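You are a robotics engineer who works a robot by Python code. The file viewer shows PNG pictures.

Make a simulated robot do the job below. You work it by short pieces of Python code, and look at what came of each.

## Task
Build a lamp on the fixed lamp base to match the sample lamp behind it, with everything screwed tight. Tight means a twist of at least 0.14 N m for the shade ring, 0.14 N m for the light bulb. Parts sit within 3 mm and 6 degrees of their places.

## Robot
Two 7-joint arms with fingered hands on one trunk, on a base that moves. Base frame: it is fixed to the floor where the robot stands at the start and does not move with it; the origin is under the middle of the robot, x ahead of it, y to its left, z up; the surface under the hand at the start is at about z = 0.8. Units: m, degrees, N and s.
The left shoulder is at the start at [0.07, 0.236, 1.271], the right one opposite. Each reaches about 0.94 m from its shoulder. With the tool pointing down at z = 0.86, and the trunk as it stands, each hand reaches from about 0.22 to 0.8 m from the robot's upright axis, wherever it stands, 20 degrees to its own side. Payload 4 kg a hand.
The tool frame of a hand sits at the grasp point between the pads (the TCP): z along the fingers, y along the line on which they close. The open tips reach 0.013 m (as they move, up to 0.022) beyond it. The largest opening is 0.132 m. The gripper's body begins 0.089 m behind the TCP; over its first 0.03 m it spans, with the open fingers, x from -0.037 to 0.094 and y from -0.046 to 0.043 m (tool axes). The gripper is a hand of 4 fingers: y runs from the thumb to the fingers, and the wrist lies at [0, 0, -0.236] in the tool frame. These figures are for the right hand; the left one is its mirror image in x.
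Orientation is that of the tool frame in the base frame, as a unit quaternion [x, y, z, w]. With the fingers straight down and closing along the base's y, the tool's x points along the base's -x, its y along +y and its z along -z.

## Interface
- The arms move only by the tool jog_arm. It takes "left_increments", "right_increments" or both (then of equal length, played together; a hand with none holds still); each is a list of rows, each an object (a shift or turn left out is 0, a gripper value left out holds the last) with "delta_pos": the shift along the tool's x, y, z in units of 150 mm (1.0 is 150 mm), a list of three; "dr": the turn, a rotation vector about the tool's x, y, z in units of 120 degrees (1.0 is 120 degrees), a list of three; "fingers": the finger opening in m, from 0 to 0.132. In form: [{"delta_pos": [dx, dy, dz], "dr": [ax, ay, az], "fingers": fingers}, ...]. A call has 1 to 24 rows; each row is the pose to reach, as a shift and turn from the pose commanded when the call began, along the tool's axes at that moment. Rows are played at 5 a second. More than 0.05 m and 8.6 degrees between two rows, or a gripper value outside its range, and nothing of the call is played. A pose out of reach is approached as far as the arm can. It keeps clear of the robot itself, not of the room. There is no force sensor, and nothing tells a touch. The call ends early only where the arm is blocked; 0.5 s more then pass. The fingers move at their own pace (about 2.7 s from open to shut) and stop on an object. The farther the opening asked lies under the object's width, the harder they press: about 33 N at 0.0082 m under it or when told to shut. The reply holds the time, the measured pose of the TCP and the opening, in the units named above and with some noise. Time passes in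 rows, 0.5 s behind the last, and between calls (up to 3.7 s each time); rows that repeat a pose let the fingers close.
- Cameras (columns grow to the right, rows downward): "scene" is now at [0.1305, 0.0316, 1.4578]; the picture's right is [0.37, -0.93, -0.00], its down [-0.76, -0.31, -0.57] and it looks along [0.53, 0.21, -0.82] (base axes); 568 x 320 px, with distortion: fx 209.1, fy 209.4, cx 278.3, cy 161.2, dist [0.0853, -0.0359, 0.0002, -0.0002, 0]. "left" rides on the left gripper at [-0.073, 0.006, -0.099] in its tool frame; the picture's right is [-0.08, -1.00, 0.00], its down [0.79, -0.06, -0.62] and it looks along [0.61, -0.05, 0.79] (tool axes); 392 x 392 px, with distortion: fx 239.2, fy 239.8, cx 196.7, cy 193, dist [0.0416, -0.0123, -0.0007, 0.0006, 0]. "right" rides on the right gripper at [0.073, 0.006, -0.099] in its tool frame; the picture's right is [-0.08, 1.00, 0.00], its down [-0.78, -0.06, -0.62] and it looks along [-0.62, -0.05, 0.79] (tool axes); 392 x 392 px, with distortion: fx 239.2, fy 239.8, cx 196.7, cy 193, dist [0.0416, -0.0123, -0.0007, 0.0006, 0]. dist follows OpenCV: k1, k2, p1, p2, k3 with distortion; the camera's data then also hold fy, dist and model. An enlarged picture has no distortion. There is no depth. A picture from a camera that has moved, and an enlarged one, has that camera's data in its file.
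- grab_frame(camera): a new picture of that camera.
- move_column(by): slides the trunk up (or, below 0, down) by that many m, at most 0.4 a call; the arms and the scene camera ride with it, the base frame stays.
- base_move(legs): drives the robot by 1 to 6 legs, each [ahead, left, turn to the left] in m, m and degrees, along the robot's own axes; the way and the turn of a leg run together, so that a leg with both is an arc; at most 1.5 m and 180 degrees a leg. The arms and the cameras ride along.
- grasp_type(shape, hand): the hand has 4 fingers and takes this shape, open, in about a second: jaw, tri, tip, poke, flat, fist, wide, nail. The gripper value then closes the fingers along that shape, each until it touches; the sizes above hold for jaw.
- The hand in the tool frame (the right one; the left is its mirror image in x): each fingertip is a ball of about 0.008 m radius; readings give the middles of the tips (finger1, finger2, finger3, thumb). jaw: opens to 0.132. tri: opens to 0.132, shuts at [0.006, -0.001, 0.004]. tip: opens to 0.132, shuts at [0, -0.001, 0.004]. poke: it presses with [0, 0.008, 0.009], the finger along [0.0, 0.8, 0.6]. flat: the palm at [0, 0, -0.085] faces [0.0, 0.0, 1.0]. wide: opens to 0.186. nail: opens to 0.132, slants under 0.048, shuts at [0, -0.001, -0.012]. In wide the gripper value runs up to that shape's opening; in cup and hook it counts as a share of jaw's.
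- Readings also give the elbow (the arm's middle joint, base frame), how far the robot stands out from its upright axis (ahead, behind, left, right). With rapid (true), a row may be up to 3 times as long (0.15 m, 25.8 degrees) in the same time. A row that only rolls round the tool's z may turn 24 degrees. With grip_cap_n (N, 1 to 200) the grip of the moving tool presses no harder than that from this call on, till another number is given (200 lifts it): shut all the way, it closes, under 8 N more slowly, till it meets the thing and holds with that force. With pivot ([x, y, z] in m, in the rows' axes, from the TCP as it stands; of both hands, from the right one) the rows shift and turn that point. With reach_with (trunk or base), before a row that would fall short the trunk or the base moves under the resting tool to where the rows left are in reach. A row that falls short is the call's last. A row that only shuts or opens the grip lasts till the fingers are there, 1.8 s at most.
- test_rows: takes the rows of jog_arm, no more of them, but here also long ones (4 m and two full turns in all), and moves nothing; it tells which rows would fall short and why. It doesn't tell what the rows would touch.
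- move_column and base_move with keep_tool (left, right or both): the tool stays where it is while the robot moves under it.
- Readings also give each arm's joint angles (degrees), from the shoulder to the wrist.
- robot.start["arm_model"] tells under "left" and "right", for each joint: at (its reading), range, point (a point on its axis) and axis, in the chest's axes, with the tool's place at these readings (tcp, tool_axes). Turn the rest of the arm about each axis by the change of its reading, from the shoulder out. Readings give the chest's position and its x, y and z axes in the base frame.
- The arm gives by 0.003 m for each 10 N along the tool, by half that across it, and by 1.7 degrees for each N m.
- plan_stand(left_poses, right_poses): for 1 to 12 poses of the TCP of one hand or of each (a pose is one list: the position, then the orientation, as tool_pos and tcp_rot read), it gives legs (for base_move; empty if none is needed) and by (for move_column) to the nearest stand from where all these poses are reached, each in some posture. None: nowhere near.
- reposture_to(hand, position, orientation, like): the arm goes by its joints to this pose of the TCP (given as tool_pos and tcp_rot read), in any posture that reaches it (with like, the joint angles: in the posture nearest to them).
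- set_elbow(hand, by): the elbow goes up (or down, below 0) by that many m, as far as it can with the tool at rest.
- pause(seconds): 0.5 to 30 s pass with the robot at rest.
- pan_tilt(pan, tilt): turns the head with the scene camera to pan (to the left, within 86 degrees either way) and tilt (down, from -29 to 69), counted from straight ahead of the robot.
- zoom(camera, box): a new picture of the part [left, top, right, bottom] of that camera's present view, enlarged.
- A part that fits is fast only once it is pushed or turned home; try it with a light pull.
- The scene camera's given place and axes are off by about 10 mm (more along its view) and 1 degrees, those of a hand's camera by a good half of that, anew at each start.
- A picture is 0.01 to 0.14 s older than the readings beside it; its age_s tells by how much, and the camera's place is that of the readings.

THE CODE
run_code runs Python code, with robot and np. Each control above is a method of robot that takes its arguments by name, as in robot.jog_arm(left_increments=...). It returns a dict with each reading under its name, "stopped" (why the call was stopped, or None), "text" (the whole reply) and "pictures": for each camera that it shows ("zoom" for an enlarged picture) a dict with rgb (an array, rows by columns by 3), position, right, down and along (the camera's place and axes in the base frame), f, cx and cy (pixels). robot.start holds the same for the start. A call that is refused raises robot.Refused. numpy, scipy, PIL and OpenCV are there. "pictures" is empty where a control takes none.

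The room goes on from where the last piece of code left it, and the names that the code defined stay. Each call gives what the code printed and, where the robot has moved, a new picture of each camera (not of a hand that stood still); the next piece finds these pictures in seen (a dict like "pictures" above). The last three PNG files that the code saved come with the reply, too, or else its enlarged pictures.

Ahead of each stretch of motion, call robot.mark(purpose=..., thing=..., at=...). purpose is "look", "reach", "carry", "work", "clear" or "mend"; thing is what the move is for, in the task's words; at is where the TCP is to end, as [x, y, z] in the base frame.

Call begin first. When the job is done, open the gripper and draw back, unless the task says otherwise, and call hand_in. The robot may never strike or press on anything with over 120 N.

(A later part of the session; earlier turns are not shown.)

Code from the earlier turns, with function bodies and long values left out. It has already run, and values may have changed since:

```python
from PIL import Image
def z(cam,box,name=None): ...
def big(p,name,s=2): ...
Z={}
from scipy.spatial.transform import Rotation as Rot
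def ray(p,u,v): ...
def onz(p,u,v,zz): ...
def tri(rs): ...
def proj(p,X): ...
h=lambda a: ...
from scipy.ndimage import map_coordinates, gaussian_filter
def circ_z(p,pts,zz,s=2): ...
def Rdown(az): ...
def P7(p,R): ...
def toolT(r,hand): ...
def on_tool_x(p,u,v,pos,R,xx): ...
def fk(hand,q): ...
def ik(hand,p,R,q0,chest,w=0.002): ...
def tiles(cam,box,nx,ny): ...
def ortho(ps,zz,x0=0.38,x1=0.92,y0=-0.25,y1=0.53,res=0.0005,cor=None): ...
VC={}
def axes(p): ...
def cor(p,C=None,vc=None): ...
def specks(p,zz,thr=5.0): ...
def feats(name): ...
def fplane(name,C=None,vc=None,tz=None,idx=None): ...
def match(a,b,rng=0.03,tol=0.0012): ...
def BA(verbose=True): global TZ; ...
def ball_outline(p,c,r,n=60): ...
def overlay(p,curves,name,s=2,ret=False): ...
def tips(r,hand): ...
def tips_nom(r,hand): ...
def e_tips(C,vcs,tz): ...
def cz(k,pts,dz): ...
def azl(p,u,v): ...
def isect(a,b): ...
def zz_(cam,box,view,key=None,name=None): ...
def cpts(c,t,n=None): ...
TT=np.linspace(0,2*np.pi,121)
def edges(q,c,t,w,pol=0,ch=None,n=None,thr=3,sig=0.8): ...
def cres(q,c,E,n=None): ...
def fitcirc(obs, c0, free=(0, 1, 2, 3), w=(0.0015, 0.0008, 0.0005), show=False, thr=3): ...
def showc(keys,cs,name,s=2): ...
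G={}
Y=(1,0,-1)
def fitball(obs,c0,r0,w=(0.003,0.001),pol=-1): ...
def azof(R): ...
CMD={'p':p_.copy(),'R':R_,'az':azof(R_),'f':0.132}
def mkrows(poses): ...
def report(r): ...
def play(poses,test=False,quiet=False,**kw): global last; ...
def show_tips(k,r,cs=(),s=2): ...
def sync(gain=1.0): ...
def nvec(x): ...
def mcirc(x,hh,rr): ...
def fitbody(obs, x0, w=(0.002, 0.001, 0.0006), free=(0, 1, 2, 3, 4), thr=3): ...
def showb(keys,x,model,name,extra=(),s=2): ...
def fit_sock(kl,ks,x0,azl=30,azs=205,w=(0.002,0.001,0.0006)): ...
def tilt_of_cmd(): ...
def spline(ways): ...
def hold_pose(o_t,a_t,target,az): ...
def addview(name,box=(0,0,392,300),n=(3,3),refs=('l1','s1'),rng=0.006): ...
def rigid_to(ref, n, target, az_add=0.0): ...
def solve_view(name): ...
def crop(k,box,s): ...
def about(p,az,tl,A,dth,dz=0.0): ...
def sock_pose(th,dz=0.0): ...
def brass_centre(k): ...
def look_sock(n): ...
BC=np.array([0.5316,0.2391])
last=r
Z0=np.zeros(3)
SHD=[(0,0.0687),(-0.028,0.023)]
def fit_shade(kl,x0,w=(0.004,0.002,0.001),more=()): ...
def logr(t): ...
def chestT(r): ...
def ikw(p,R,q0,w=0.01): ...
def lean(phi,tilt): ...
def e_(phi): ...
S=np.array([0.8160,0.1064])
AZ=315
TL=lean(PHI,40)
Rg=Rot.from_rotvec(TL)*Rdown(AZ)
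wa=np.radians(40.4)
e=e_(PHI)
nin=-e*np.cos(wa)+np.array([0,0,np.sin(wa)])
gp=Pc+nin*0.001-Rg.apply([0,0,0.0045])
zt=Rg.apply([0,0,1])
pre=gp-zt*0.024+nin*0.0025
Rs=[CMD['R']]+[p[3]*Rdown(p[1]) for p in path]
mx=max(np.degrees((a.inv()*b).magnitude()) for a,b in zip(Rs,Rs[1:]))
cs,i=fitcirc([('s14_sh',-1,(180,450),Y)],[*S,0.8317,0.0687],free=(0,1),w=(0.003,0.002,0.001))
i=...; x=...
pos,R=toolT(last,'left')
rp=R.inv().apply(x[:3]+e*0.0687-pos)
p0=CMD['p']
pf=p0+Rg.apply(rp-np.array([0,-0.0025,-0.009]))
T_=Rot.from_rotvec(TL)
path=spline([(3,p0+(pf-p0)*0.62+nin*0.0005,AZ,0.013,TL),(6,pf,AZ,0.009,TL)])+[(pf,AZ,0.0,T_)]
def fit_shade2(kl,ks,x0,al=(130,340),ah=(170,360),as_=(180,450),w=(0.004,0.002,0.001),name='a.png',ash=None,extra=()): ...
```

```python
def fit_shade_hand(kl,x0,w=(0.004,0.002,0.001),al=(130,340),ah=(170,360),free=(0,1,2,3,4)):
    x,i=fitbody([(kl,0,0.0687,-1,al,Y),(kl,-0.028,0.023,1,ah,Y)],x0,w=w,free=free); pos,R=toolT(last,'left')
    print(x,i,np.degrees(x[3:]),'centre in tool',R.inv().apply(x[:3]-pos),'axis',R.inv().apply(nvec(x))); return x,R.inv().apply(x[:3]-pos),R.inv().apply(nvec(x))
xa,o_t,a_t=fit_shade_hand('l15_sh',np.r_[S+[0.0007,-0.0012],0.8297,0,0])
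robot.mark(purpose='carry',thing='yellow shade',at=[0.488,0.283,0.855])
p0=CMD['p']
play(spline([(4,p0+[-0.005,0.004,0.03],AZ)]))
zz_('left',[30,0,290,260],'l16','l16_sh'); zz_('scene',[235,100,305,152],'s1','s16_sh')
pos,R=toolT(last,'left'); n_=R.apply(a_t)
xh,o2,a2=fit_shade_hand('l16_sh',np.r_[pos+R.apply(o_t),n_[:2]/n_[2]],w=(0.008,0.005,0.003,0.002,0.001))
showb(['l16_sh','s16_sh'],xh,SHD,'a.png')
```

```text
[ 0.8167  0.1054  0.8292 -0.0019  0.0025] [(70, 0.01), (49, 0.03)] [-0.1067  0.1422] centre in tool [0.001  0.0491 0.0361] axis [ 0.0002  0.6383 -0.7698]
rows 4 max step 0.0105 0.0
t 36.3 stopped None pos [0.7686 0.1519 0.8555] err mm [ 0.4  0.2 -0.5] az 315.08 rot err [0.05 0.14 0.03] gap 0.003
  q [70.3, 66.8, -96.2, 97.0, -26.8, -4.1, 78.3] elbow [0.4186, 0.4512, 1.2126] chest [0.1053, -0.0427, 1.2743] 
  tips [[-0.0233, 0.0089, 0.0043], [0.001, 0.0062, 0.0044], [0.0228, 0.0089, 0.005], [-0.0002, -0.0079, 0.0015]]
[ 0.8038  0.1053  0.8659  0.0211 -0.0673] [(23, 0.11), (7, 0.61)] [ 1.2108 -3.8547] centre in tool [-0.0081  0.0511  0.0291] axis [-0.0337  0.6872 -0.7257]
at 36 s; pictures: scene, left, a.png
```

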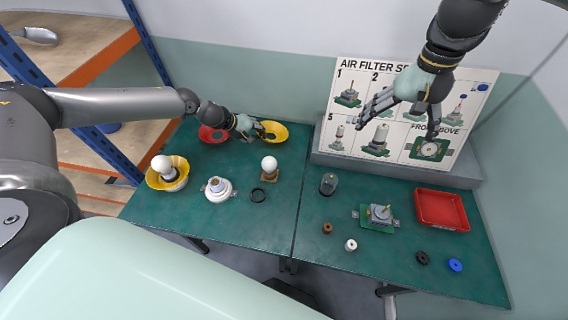

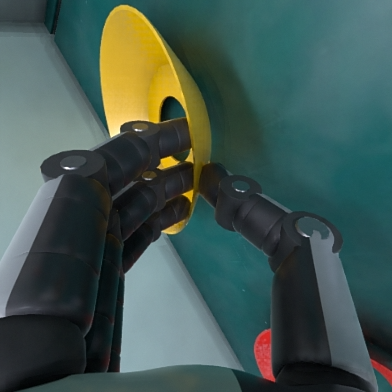

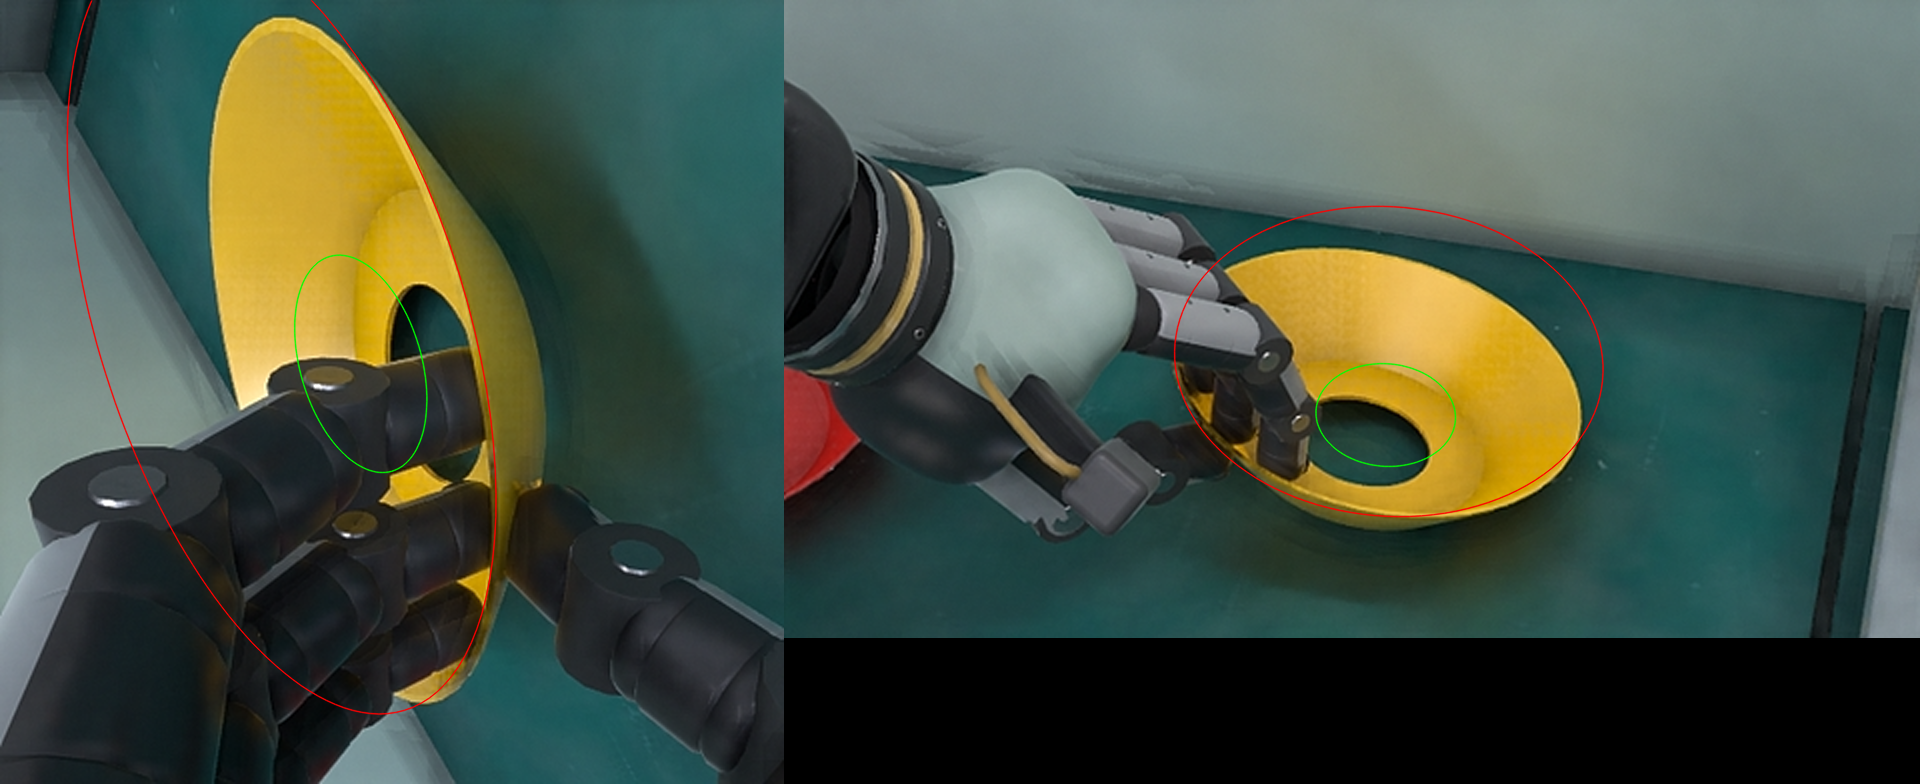

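```python
def droop_init(deg):
    pos,R=toolT(last,'left'); piv=np.array([0,-0.001,0.003]); Rx=Rot.from_rotvec([-np.radians(deg),0,0])
    best=None
    o=piv+Rx.apply(o_t-piv); a=Rx.apply(a_t)
    if R.apply(a)[:2]@e_(CMD['az'])[:2]<R.apply(a_t)[:2]@e_(CMD['az'])[:2]:
        Rx=Rx.inv(); o=piv+Rx.apply(o_t-piv); a=Rx.apply(a_t)
    n_=R.apply(a); return np.r_[pos+R.apply(o),n_[:2]/n_[2]]
def ymask(k):
    im=Z[k]['rgb'].astype(float); return gaussian_filter(im[...,0]-im[...,2],1)
def score(k,x,arc):
    q=cor(Z[k]); g=ymask(k); t=np.radians(np.arange(*arc,3.))
    f=lambda rr:map_coordinates(g,proj(q,cpts(mcirc(x,0,rr),t,nvec(x))).T[::-1],order=1)
    return np.mean(f(0.0672)-f(0.0705))
sc_=[(round(score('l16_sh',droop_init(dg),(240,400))),dg) for dg in range(0,30,1)]; print(sc_)
dg=max(sc_)[1]
xh,o2,a2=fit_shade_hand('l16_sh',droop_init(dg),w=(0.004,0.003,0.002,0.001),al=(235,360),ah=(240,360))
n_=nvec(xh); lo=cpts(mcirc(xh,-0.0302,0.0432),TT,n_); print('lowest z',lo[:,2].min(),'lean',np.degrees(np.arccos(n_[2])))
xs_,i=fitbody([('s16_sh',0,0.0687,-1,(260,440),Y),('s16_sh',-0.028,0.023,1,(200,440),Y)],xh+[-0.0007,0.0015,0.002,0,0],w=(0.003,0.002,0.001)); print(xs_,i,cpts(mcirc(xs_,-0.0302,0.0432),TT,nvec(xs_))[:,2].min())
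showb(['l16_sh','s16_sh'],xh,SHD,'a.png')
```

```text
[(0, 0), (0, 1), (-1, 2), (0, 3), (0, 4), (0, 5), (0, 6), (0, 7), (0, 8), (-1, 9), (-1, 10), (0, 11), (0, 12), (7, 13), (36, 14), (74, 15), (12, 16), (2, 17), (1, 18), (0, 19), (1, 20), (3, 21), (4, 22), (6, 23), (6, 24), (8, 25), (9, 26), (8, 27), (7, 28), (6, 29)]
[ 0.8115  0.1105  0.8457  0.1971 -0.1936] [(35, 0.05), (14, 0.02)] [ 11.2908 -11.093 ] centre in tool [0.001  0.0394 0.0457] axis [ 0.0011  0.8222 -0.5692]
lowest z 0.8051993906600708 lean 15.44317548548634
[ 0.8105  0.111   0.8479  0.1986 -0.192 ] [(55, 0.05), (73, 0.49)] 0.8074325979420036
at 36 s; pictures: a.png
```

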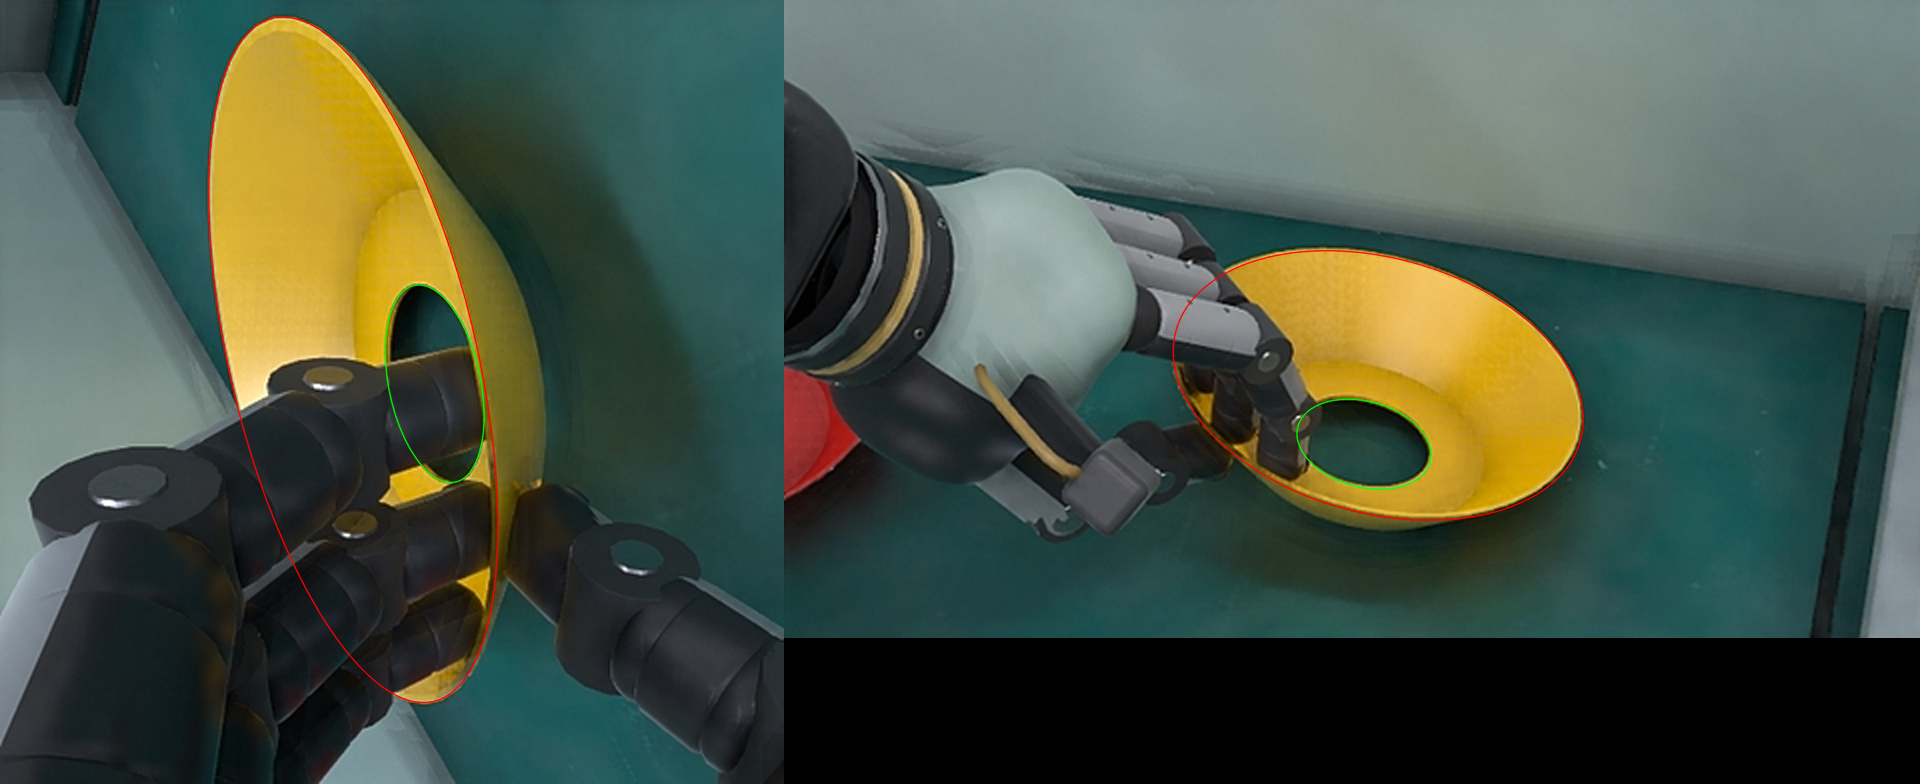

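```python
HS=[((0,-0.009,0.002),.0095),((0,-0.025,-0.02),.012),((0,-0.045,-0.044),.014),((0,0,-0.105),.052),((0,0,-0.14),.047),((0,0,-0.18),.047),((0,0,-0.236),.06),((-0.078,0.006,-0.105),.025)]
SAMP=np.array([0.5395,0.409])
OBS={'sample bulb':(np.array([[*SAMP,0.9093]]),0.0275),'sample rim':(cpts([*SAMP,0.861,0.0687],TT),0.0),'bulb':(np.array([[0.632,0.0797,0.876]]),0.0275),'red':(cpts([0.775,0.342,0.832,0.0687],TT),0.0),'post':(np.array([[0.52,0.555,zz] for zz in np.arange(0.8,1.6,0.02)]),0.0)}
def clear(path,HSl=HS,held=None,obs=None):
    q=np.array(last['left_joint angles']); res={}
    for i,ps in enumerate(path):
        Rr=ps[3]*Rdown(ps[1]); q,er,pts=ikw(ps[0],Rr,q)
        sp=[(ps[0]+Rr.apply(c),r_) for c,r_ in HSl]+[(pts[3]*(1-t)+pts[4]*t,0.085-0.035*min(1,2*t)) for t in np.linspace(0,1,8)]
        if held is not None: sp+=[(ps[0]+Rr.apply(c),0.) for c in held]
        C=np.array([s[0] for s in sp]); rr=np.array([s[1] for s in sp])
        for n,(P,r0) in (obs or OBS).items():
            dd=(np.linalg.norm(C[:,None]-P[None],axis=2).min(1)-rr-r0)
            if n not in res or dd.min()<res[n][0]: res[n]=(round(float(dd.min()),3),i,int(dd.argmin()))
    Rs=[CMD['R']]+[p[3]*Rdown(p[1]) for p in path]; mx=max(np.degrees((a.inv()*b).magnitude()) for a,b in zip(Rs,Rs[1:]))
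    print(res,'last q',np.round(q),round(er,1),'max turn',round(mx,1)); return res
n_t=a2/np.linalg.norm(a2); hole_t=o2-0.028*n_t
u_=np.cross(n_t,[1,0,0]); u_/=np.linalg.norm(u_); v_=np.cross(n_t,u_)
held=[o2+0.0687*(np.cos(t)*u_+np.sin(t)*v_) for t in TT[::6]]
def shade_pose(hole,az,tilt):
    tl=lean(az-180,tilt); return np.array(hole)-(Rot.from_rotvec(tl)*Rdown(az)).apply(hole_t),az,0.0,tl
ways=[(3,*shade_pose([0.79,0.128,0.852],316,46)),(8,*shade_pose([0.70,0.19,0.905],326,54)),(13,*shade_pose([0.575,0.232,0.905],326,55)),(16,*shade_pose([0.535,0.239,0.893],322,55)),(18,*shade_pose([*BC,0.882],320,55))]
path=spline(ways); clear(path,held=held)
low=[shade_pose([*BC,zz],320,55) for zz in (0.86,0.8335)]
clear([(p[0],p[1],0,Rot.from_rotvec(p[3])) for p in low])
play(path,test=True);
```

```text
rows 18 max step 0.0293 2.8
{'sample bulb': (0.062, 10, 3), 'sample rim': (0.059, 17, 33), 'bulb': (0.047, 0, 7), 'red': (0.077, 0, 2), 'post': (0.062, 0, 8)} last q [  52.  114. -119.  131.   18.   10.   53.] 0.0 max turn 3.4
{'sample bulb': (0.063, 1, 3), 'sample rim': (0.04, 1, 3), 'bulb': (0.212, 0, 0), 'red': (0.222, 1, 0), 'post': (0.179, 0, 6)} last q [  61.  106. -133.  124.   23.    9.   51.] 0.0 max turn 15.8
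every row is in reach
left fingertips at the last pose, as now bent (base frame): [[0.478, 0.254, 0.908], [0.491, 0.273, 0.906], [0.507, 0.289, 0.908], [0.483, 0.279, 0.896]]
at 36 s; pictures: scene
```

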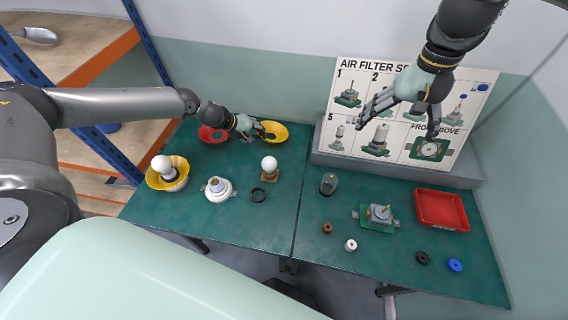

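```python
play(path)
zz_('left',[30,0,290,260],'l17','l17_sh'); zz_('scene',[180,150,250,208],'s1','s17_sh')
o_t,a_t=o2,a2
sc_=[(round(score('l17_sh',droop_init(dg),(240,400))),dg) for dg in range(-8,12,1)]; print(sc_)
big(Z['l17_sh'],'a.png'); big(Z['s17_sh'],'b.png')
```

```text
t 40.2 stopped None pos [0.4848 0.2782 0.9035] err mm [-0.3  1.3 -0.4] az 319.89 rot err [-0.02  0.07 -0.19] gap 0.0033
  q [51.4, 113.7, -119.1, 131.1, 19.0, 9.9, 52.7] elbow [0.172, 0.5143, 1.3377] chest [0.1044, -0.0423, 1.2762] 
  tips [[-0.0233, 0.0089, 0.0043], [0.0003, 0.005, 0.0045], [0.0231, 0.008, 0.0044], [-0.0002, -0.0079, 0.0015]]
[(9, -8), (11, -7), (11, -6), (12, -5), (12, -4), (15, -3), (22, -2), (53, -1), (47, 0), (53, 1), (22, 2), (15, 3), (12, 4), (12, 5), (11, 6), (11, 7), (9, 8), (8, 9), (7, 10), (6, 11)]
at 40 s; pictures: scene, left, a.png, b.png
```

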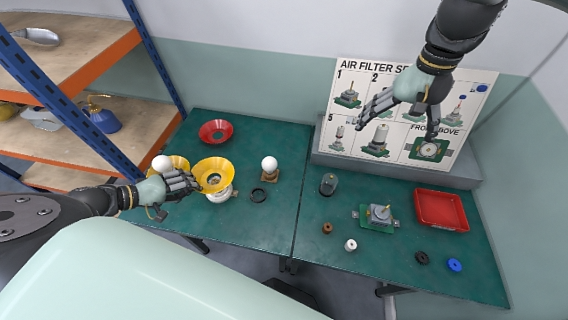

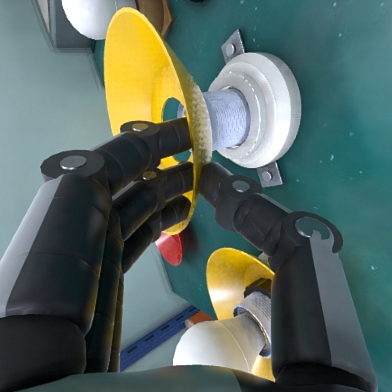

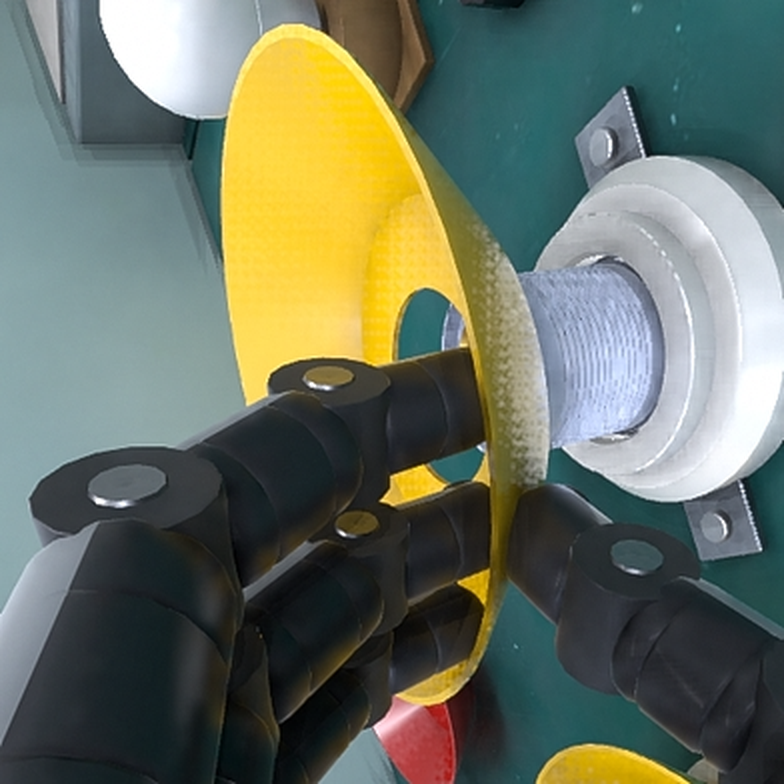

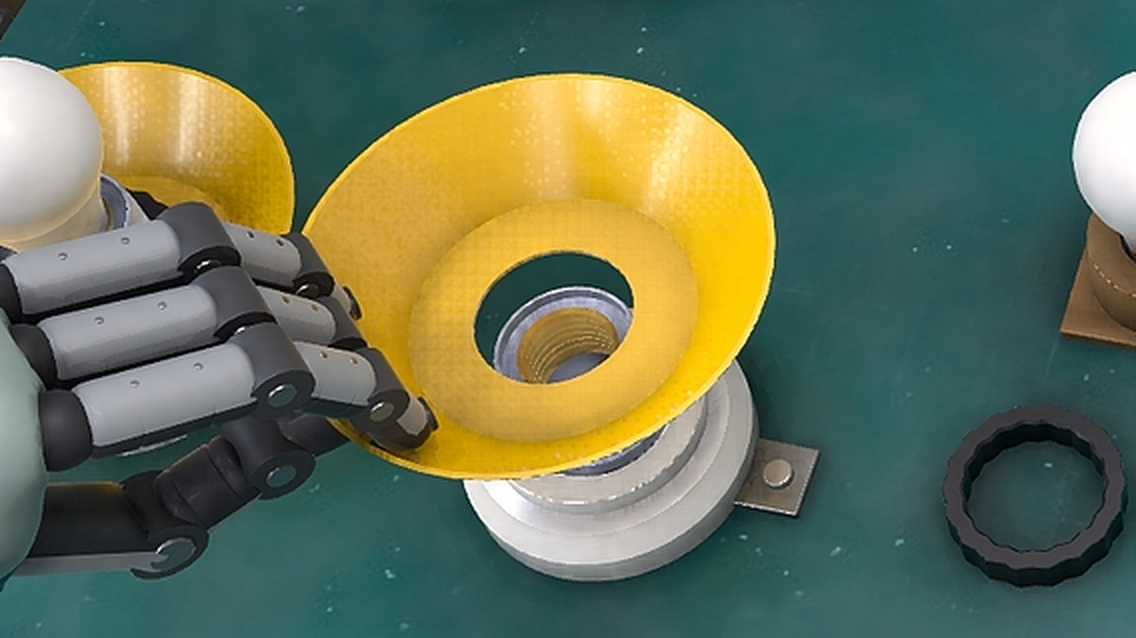

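```python
addview('l17',box=(200,0,392,260),n=(2,3),refs=('l1','l4','l0','s1'),rng=0.006); solve_view('l17')
xh,o2,a2=fit_shade_hand('l17_sh',droop_init(0),w=(0.003,0.002,0.001),al=(235,360),ah=(240,360))
print('hand only hole',xh[:3]-0.028*nvec(xh))
xh=fit_shade2('l17_sh','s17_sh',xh,al=(235,360),ah=(240,360),as_=(200,450),ash=(-40,110),w=(0.002,0.0015,0.001),extra=[[*BC,0.8671,0.0213],[*BC,0.8315,0.0338]])
```

```text
l17 l1 41 12
l17 l4 41 6
l17 l0 41 15
l17 s1 41 15
l17 [ 0.64  0.87 -1.15 -0.05  0.07  0.11] rms 0.39
[ 0.5315  0.2407  0.9086  0.0108 -0.0086] [(35, 0.18), (28, 0.19)] [ 0.6173 -0.4936] centre in tool [0.0015 0.0386 0.046 ] axis [-0.0007  0.8266 -0.5627]
hand only hole [0.5312 0.241  0.8806]
[ 0.5343  0.2396  0.9087  0.019  -0.0173] [(36, 0.06), (16, 0.19), (84, 0.08), (50, 0.17)] [ 1.0875 -0.9922] centre in tool [0.0025 0.0402 0.0484] axis [-0.002   0.8333 -0.5529] hole [0.5338 0.2401 0.8807]
at 40 s; pictures: a.png
```

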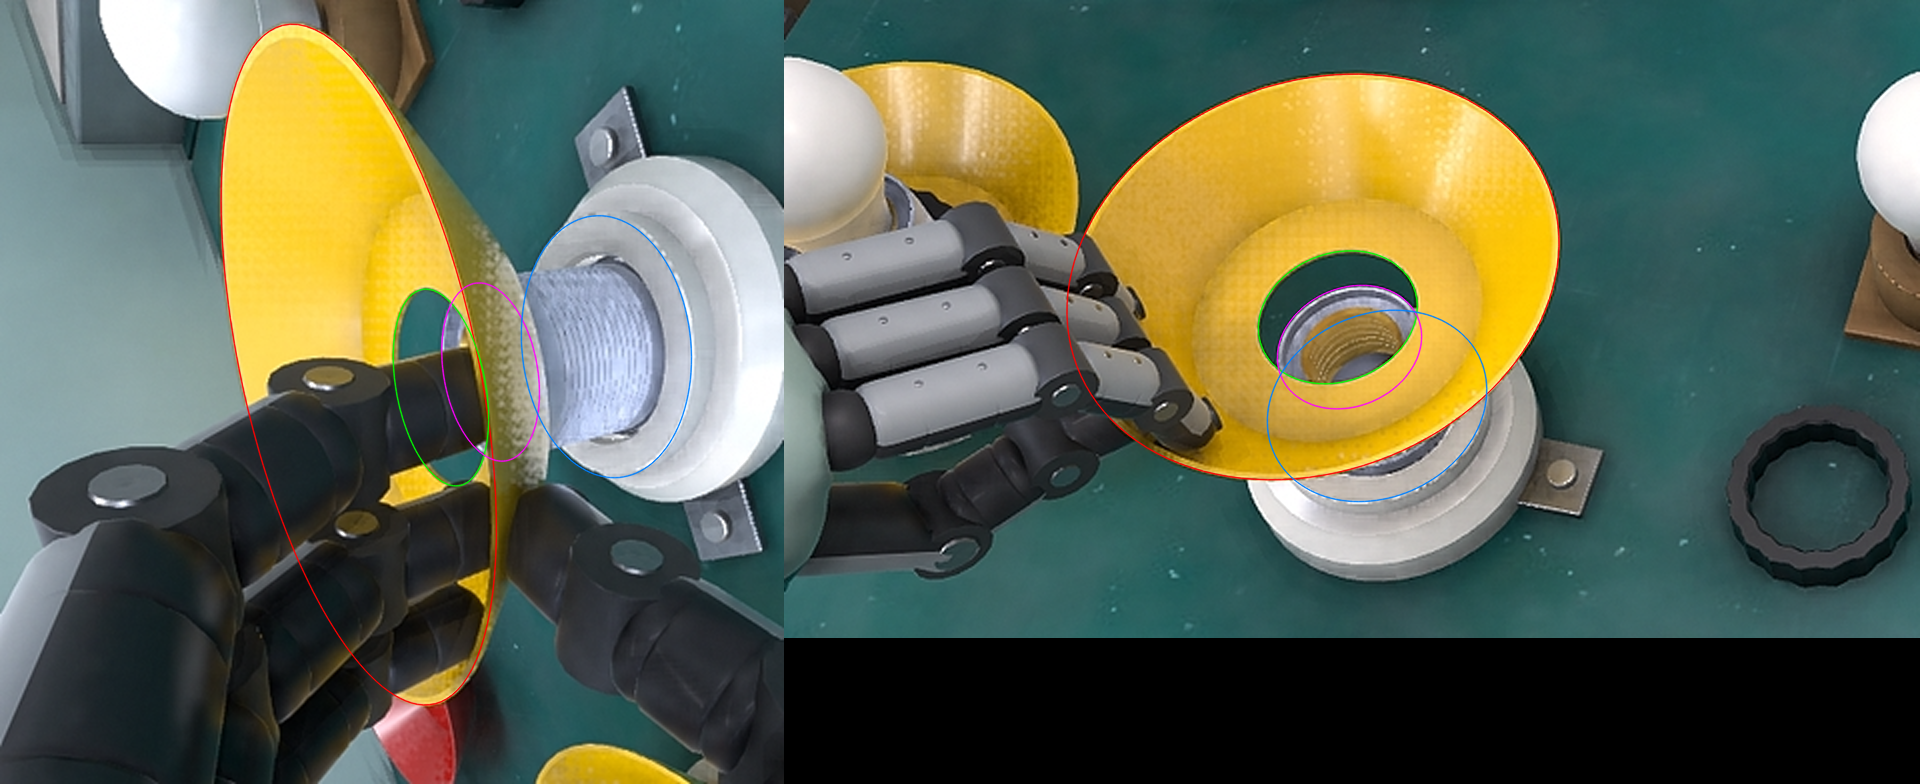

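```python
xs_,i=fitbody([('s17_sh',0,0.0687,-1,(200,450),Y),('s17_sh',-0.028,0.023,1,(-40,110),Y)],xh,w=(0.0015,0.001)); print('scene only',xs_,i,xs_[:3]-0.028*nvec(xs_))
hole=xh[:3]-0.028*nvec(xh)
dxy=BC-hole[:2]
p0=CMD['p']; pa=p0+np.r_[dxy,0.8715-hole[2]]; pb=p0+np.r_[dxy,0.8625-hole[2]]
play(spline([(3,pa,320),(6,pb,320)]))
zz_('left',[30,0,290,260],'l18','l18_sh'); zz_('scene',[180,152,250,210],'s1','s18_sh')
VC['l18']=VC['l17'].copy()
x18=fit_shade2('l18_sh','s18_sh',xh+np.r_[pb-p0,0,0],al=(235,360),ah=(240,300),as_=(200,450),ash=(140,300),w=(0.003,0.002,0.001),extra=[[*BC,0.8671,0.0213]])
```

```text
scene only [ 0.5329  0.2386  0.9112  0.0195 -0.009 ] [(84, 0.02), (50, 0.14)] [0.5323 0.2389 0.8832]
rows 6 max step 0.0039 0.0
t 41.8 stopped None pos [0.4843 0.2766 0.8848] err mm [ 1.4  0.7 -0.9] az 319.86 rot err [ 0.07  0.11 -0.17] gap 0.0037
  q [51.5, 110.2, -122.2, 128.9, 22.3, 9.2, 51.8] elbow [0.1848, 0.52, 1.3204] chest [0.1043, -0.0424, 1.2762] 
  tips [[-0.0233, 0.0089, 0.0043], [0.0003, 0.005, 0.0045], [0.0231, 0.008, 0.0044], [-0.0002, -0.0079, 0.0015]]
[ 0.5327  0.2375  0.89    0.0261 -0.0275] [(35, 0.06), (12, 0.19), (84, 0.31), (54, 0.16)] [ 1.4928 -1.5743] centre in tool [0.0014 0.04   0.0479] axis [-0.0045  0.8389 -0.5442] hole [0.532  0.2383 0.862 ]
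at 42 s; pictures: scene, left, a.png
```

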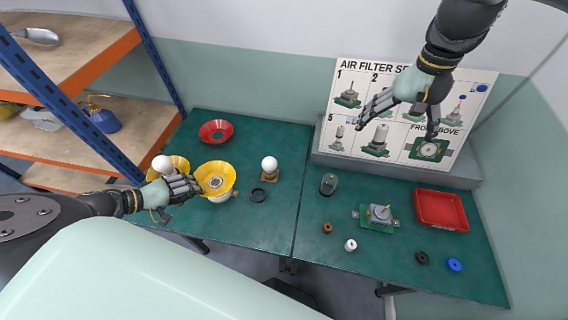

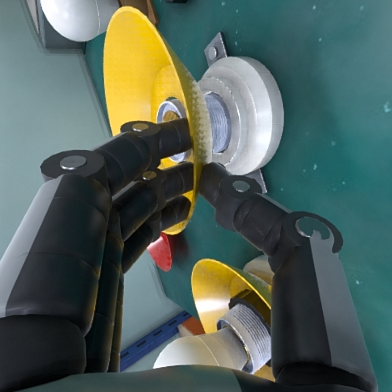

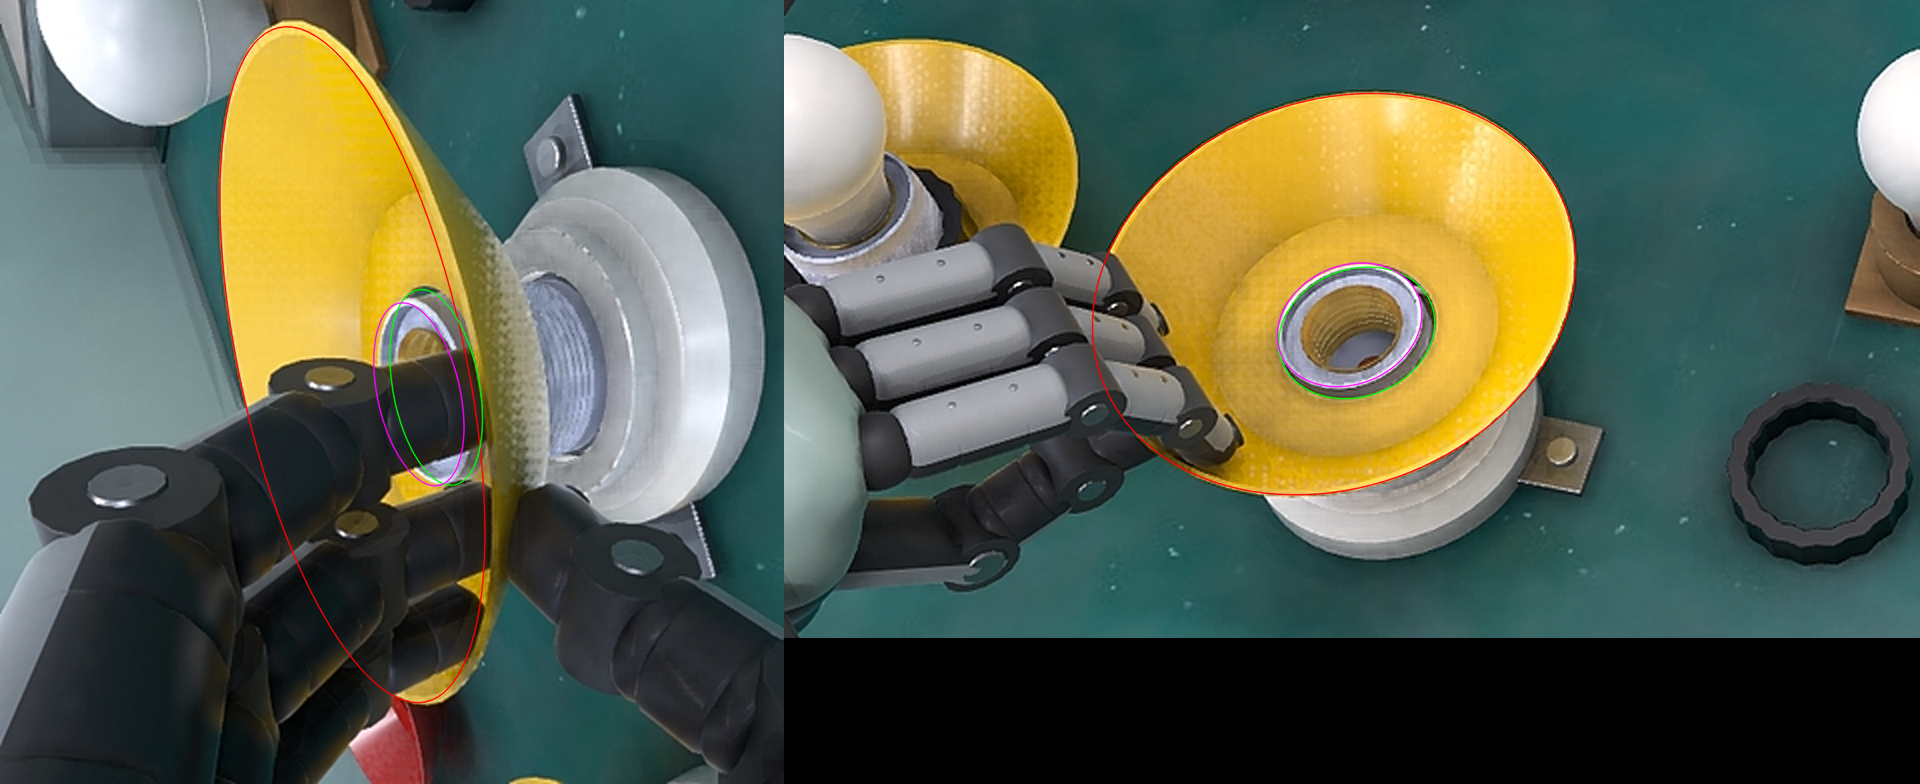

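```python
p0=CMD['p']; pb=p0+[-0.0005,0.0005,-0.0295]
play(spline([(7,pb,320)]))
zz_('left',[30,0,392,362],'l19','l19_sh'); zz_('scene',[180,158,250,216],'s1','s19_sh')
x19,i=fitbody([('s19_sh',0,0.0687,-1,(200,450),Y),('s19_sh',-0.028,0.023,1,(150,290),Y)],np.r_[BC,0.8613,0,0],w=(0.003,0.002,0.001)); print(x19,i,np.degrees(x19[3:]))
showb(['l19_sh','s19_sh'],x19,SHD,'a.png',extra=[[*BC,0.8671,0.0213]])
```

```text
rows 7 max step 0.0063 0.0
t 43.5 stopped None pos [0.4831 0.276  0.855 ] err mm [ 0.7 -0.4 -1.2] az 319.86 rot err [ 0.07  0.11 -0.17] gap 0.0037
  q [51.4, 104.4, -126.7, 124.6, 27.9, 8.9, 51.5] elbow [0.2143, 0.5235, 1.2967] chest [0.1045, -0.0423, 1.2762] 
  tips [[-0.0233, 0.0089, 0.0043], [0.0003, 0.005, 0.0045], [0.0231, 0.008, 0.0044], [-0.0002, -0.0079, 0.0015]]
[ 0.5306  0.2381  0.8625  0.0097 -0.0095] [(84, 0.01), (47, 0.02)] [ 0.5571 -0.5443]
at 44 s; pictures: scene, left, a.png
```

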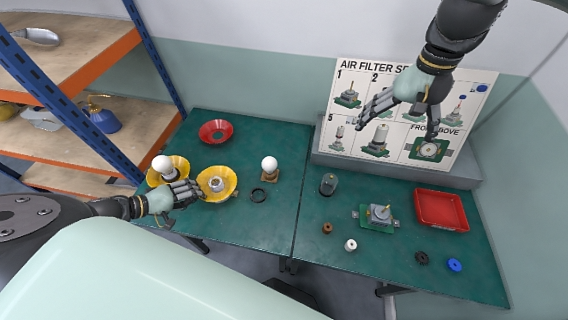

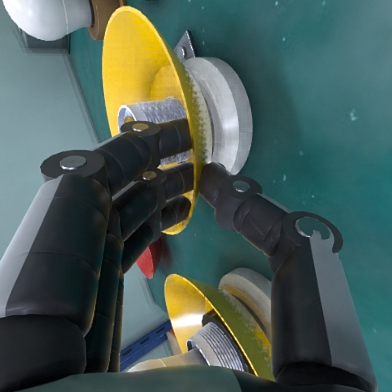

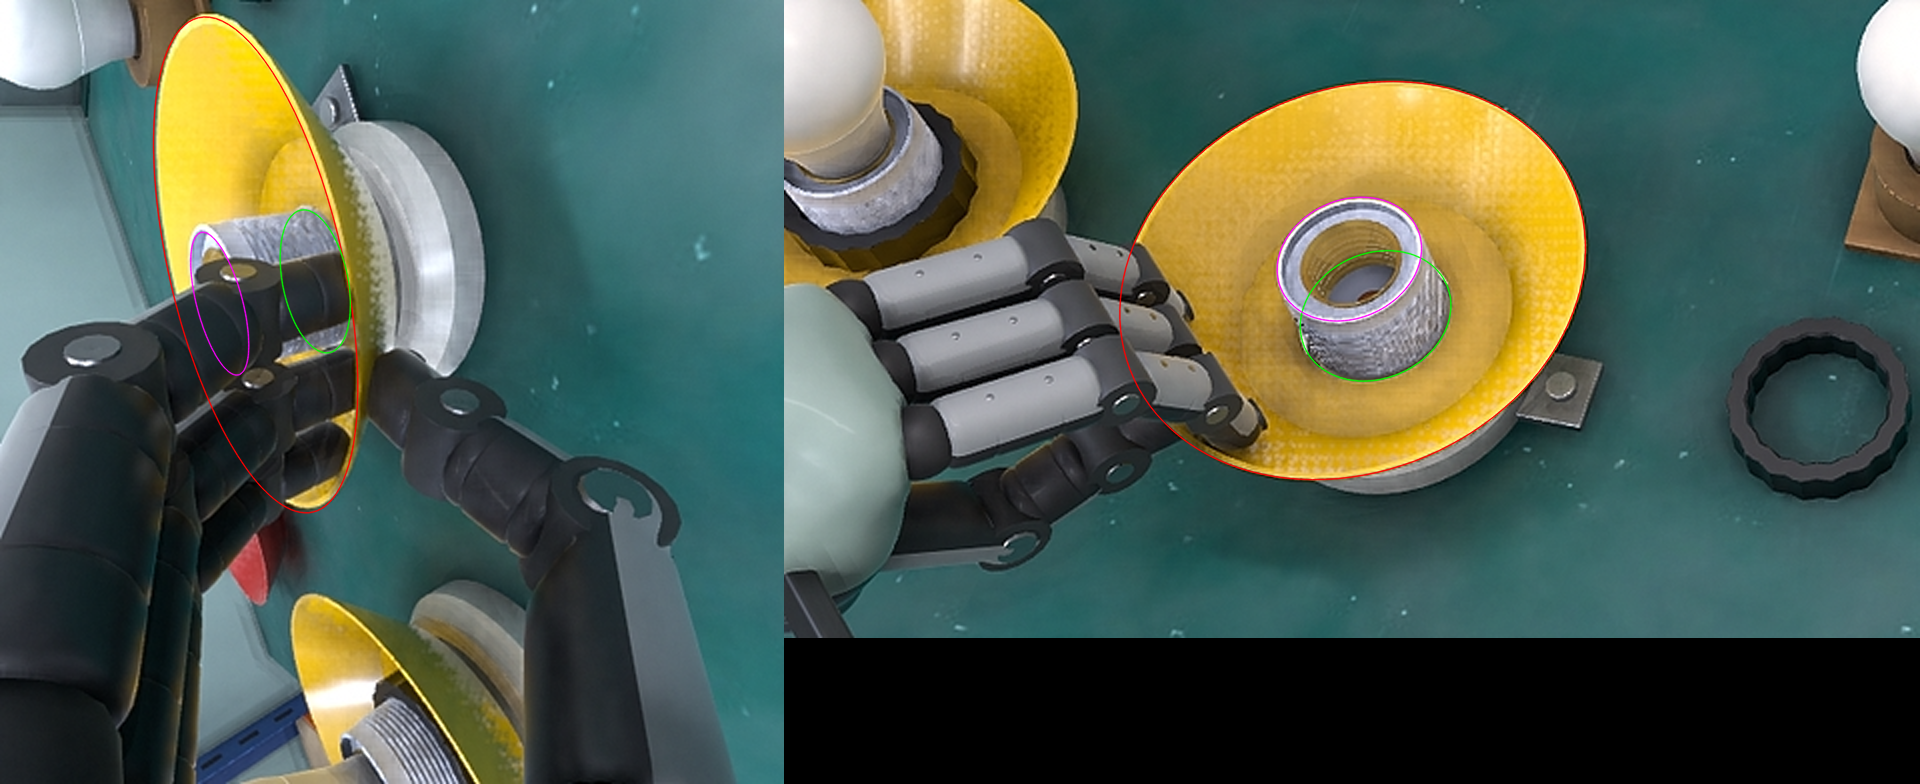

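```python
G['ring_top'],i=fitcirc([('l1_ring',0),('s_ring',0),('s1_bulb',0),('s19_sh',0)],G['ring_top'],w=(0.0015,0.0012)); print('ring_top',G['ring_top'],i)
RG=G['ring_top']
p0=CMD['p']; tl0=tilt_of_cmd(); T_=Rot.from_rotvec(tl0); u=e_(140)*np.sin(wa)+np.array([0,0,np.cos(wa)])
robot.mark(purpose='clear',thing='yellow shade',at=[float(v) for v in p0+u*0.03])
rel=[(p0,320,0.01,T_),(p0+u*0.001,320,0.02,T_),(p0+u*0.007,320,0.022,T_),(p0+u*0.018,320,0.022,T_)]
save=dict(CMD); CMD.update(p=p0+u*0.018,f=0.022)
rest=spline([(2,p0+u*0.04+[0,0,0.006],315,0.026,tl0*0.95),(9,[0.485,0.21,0.935],270,0.06,tl0*0.45),(17,[RG[0],RG[1],0.928],220,0.1,Z0)])
CMD.update(save)
path=rel+rest
clear(path)
r=play(path,test=True)
```

```text
ring_top [0.5406 0.1006 0.8154 0.0282] [(117, 0.29), (108, 0.32), (115, 0.29), (109, 0.29)]
rows 17 max step 0.0203 8.3
{'sample bulb': (0.066, 0, 3), 'sample rim': (0.043, 0, 3), 'bulb': (0.065, 20, 0), 'red': (0.224, 0, 0), 'post': (0.057, 16, 8)} last q [ 90.  50. -98. 126. -84.  -4.  36.] 0.0 max turn 9.3
left hand would fall short: row 11, 12, 13, 14, 15, 16, 17 (row 11: joint 4, 5 at its end (1 is at the shoulder); short by 0.01 m and 4.0 degrees; another posture of the arm reaches the last pose; with reach_with the robot looks for a place from which the rows are in reach)
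left fingertips at the last pose, as now bent (base frame): [[0.519, 0.113, 0.922], [0.537, 0.098, 0.923], [0.55, 0.078, 0.923], [0.547, 0.106, 0.925]]
at 44 s; pictures: scene
```

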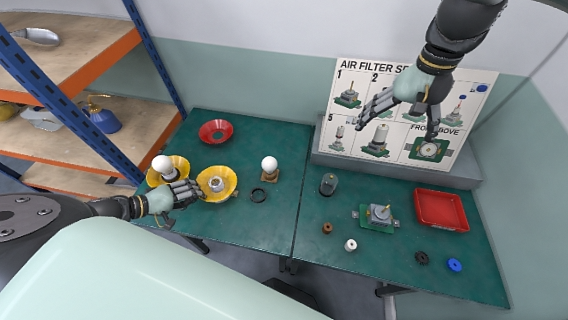

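```python
save=dict(CMD); CMD.update(p=p0+u*0.018,f=0.022)
rest=spline([(2,p0+u*0.036+[0.002,0,0.008],316,0.026,tl0*0.95),(5,[0.50,0.283,0.918],298,0.04,tl0*0.76),(11,[0.558,0.21,0.93],258,0.07,tl0*0.33),(19,[RG[0],RG[1],0.926],220,0.1,Z0)])
CMD.update(save)
path=rel+rest
clear(path)
Rs=[CMD['R']]+[p[3]*Rdown(p[1]) for p in path]; mx=max(np.degrees((a.inv()*b).magnitude()) for a,b in zip(Rs,Rs[1:]))
r=play(path,test=True)
if 'every row is in reach' in r['text'] and mx<8.55:
    play(path)
    robot.mark(purpose='reach',thing='shade ring',at=[float(RG[0]),float(RG[1]),0.816])
    r=robot.grasp_type(shape='tip',hand='left'); last=r; CMD['f']=0.132; report(r)
```

```text
rows 19 max step 0.0183 7.0
{'sample bulb': (0.059, 9, 2), 'sample rim': (0.043, 0, 3), 'bulb': (0.064, 22, 0), 'red': (0.19, 13, 0), 'post': (0.059, 18, 8)} last q [ 90.  50. -97. 126. -84.  -4.  35.] 0.0 max turn 8.3
every row is in reach
left fingertips at the last pose, as now bent (base frame): [[0.519, 0.113, 0.92], [0.537, 0.098, 0.921], [0.55, 0.078, 0.921], [0.547, 0.106, 0.923]]
t 49.5 stopped None pos [0.5422 0.1004 0.9251] err mm [ 1.6 -0.2 -0.9] az 220.1 rot err [0.  0.  0.1] gap 0.0984
  q [92.1, 50.1, -100.7, 126.8, -81.9, -4.5, 36.4] elbow [0.4984, 0.3763, 1.2827] chest [0.1063, -0.0432, 1.2808] 
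  tips [[-0.0226, 0.0583, 0.0053], [-0.0002, 0.0576, 0.0051], [0.0235, 0.0583, 0.0053], [-0.0005, -0.0589, 0.0042]]
t 50.4 stopped None pos [0.5422 0.1006 0.9249] err mm [ 1.6 -0.  -1.1] az 220.1 rot err [0.  0.  0.1] gap 0.1314
  q [92.0, 50.2, -100.7, 126.8, -81.9, -4.5, 36.4] elbow [0.4984, 0.3763, 1.2827] chest [0.1063, -0.0432, 1.2809] 
  tips [[-0.0232, 0.1017, -0.0111], [0.0001, 0.074, 0.0049], [0.0227, 0.1004, -0.0097], [-0.0002, -0.0752, 0.0038]]
at 50 s; pictures: scene, left
```

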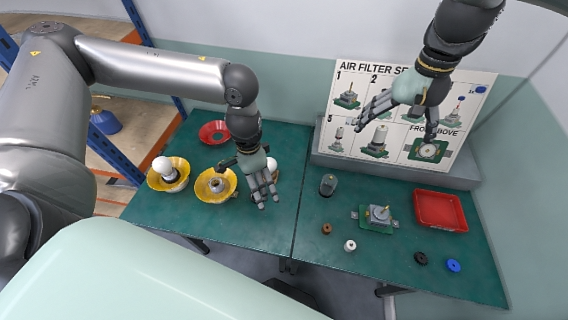

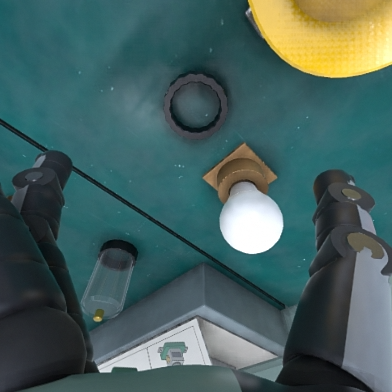

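```python
addview('l20',box=(0,0,392,300),refs=('l1','s1','s0','r0'),rng=0.006)
BA()
zz_('left',[150,60,245,155],'l20','l20_ring'); zz_('scene',[180,158,250,216],'s1','s20_sh'); zz_('left',[195,135,305,265],'l20','l20_bulb')
G['sock_in'],i=fitcirc([('l8_sock',-1,(140,350)),('l9_sock',-1,(140,350)),('s19_sh',-1),('s20_sh',-1)],[*BC,0.8671,0.0213],w=(0.0012,0.0008,0.0005)); print('socket in base',G['sock_in'],i)
x20,i=fitbody([('s20_sh',0,0.0687,-1,(90,350),Y),('s20_sh',-0.028,0.023,1,(150,290),Y)],np.r_[BC,0.8613,0,0],w=(0.003,0.002,0.001),free=(0,1,3,4)); print('shade',x20,i,np.degrees(x20[3:]))
rt,i=fitcirc([('l1_ring',0),('s_ring',0),('s1_bulb',0),('s19_sh',0),('l20_ring',0)],G['ring_top'],w=(0.0015,0.0012)); print('ring_top',rt,i)
rt2,i=fitcirc([('l20_ring',0)],rt,free=(0,1),w=(0.0015,0.0012)); print('ring_top l20',rt2,i)
G['bulb'],i=fitball([('l1_bulb',110),('s_bulb',110),('s1_bulb',110),('l20_bulb',110)],G['bulb'][:3],0.0272); print('bulb',G['bulb'],i)
showc(['l20_ring'],[rt,[*rt[:3],0.0222]],'a.png'); showb(['s20_sh'],x20,SHD,'b.png',extra=[G['sock_in']])
```

```text
l20 l1 186 30
l20 s1 186 54
l20 s0 186 51
l20 r0 186 43
scene [ 4.3 -3.8 -6. ] [ 0.87 -0.16 -0.14] sd [0.6 0.4 0.8] [0.05 0.05 0.06]
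left [ 0.7  3.  -2.5] [ 0.23  0.08 -0.43] sd [0.2 0.3 0.3] [0.02 0.04 0.04]
right [ 1.8 -2.7 -1.9] [-0.26  0.11 -0.34] sd [0.4 0.4 0.6] [0.07 0.07 0.07]
TZ 0.8016 sd 0.4 rms [0.56, 0.96, 0.85, 0.33, 0.69, 0.3, 0.49, 0.56, 0.37, 0.59, 0.54, 0.67, 0.39, 0.38, 0.57, 0.73, 0.49, 0.44, 0.31, 0.46, 0.45, 0.43, 0.5, 0.49, 0.4, 0.25, 0.78, 0.42, 0.28, 0.35, 0.67, 0.51, 0.64, 0.54]
{'l0': [-0.18, -0.62, -0.42, 0.0, -0.03, 0.02], 'l1': [-0.51, -0.67, -0.16, 0.06, -0.02, -0.0], 'l17': [-0.21, 0.41, -0.58, -0.0, 0.01, 0.05], 'l2': [-0.69, 0.14, -0.14, 0.0, -0.01, 0.03], 'l20': [0.71, -0.16, -0.72, -0.05, 0.08, -0.05], 'l4': [0.33, 0.57, 0.97, -0.01, 0.02, 0.09], 'l5': [-0.11, 0.36, 0.45, 0.01, -0.05, -0.1], 'l6': [0.37, -0.26, -0.16, 0.0, 0.04, -0.03], 'l7': [0.74, 0.39, -0.21, -0.06, -0.03, -0.02], 'l8': [-0.71, 0.37, 0.39, 0.06, -0.01, 0.0], 'l9': [0.43, -0.05, 0.5, -0.04, 0.02, -0.0], 'r0': [0.1, -0.4, -0.14, 0.01, 0.01, -0.01], 's0': [0.1, 0.27, -0.09, 0.02, 0.01, -0.01], 's1': [-0.09, -0.28, 0.09, -0.02, -0.02, 0.0]}
socket in base [0.5315 0.2384 0.8672 0.0214] [(59, 0.09), (59, 0.09), (120, 0.01), (118, 0.07)]
shade [0.5317 0.2372 0.8613 0.0018 0.0022] [(87, 0.01), (47, 0.02)] [0.1048 0.1284]
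ring_top [0.5409 0.1001 0.8155 0.0282] [(117, 0.28), (109, 0.34), (115, 0.31), (107, 0.32), (117, 0.29)]
ring_top l20 [0.5409 0.1    0.8155 0.0282] [(117, 0.3)]
bulb [0.6313 0.0789 0.8756 0.0273] ([74, 74, 74, 73], 0.06)
at 50 s; pictures: a.png, b.png
```

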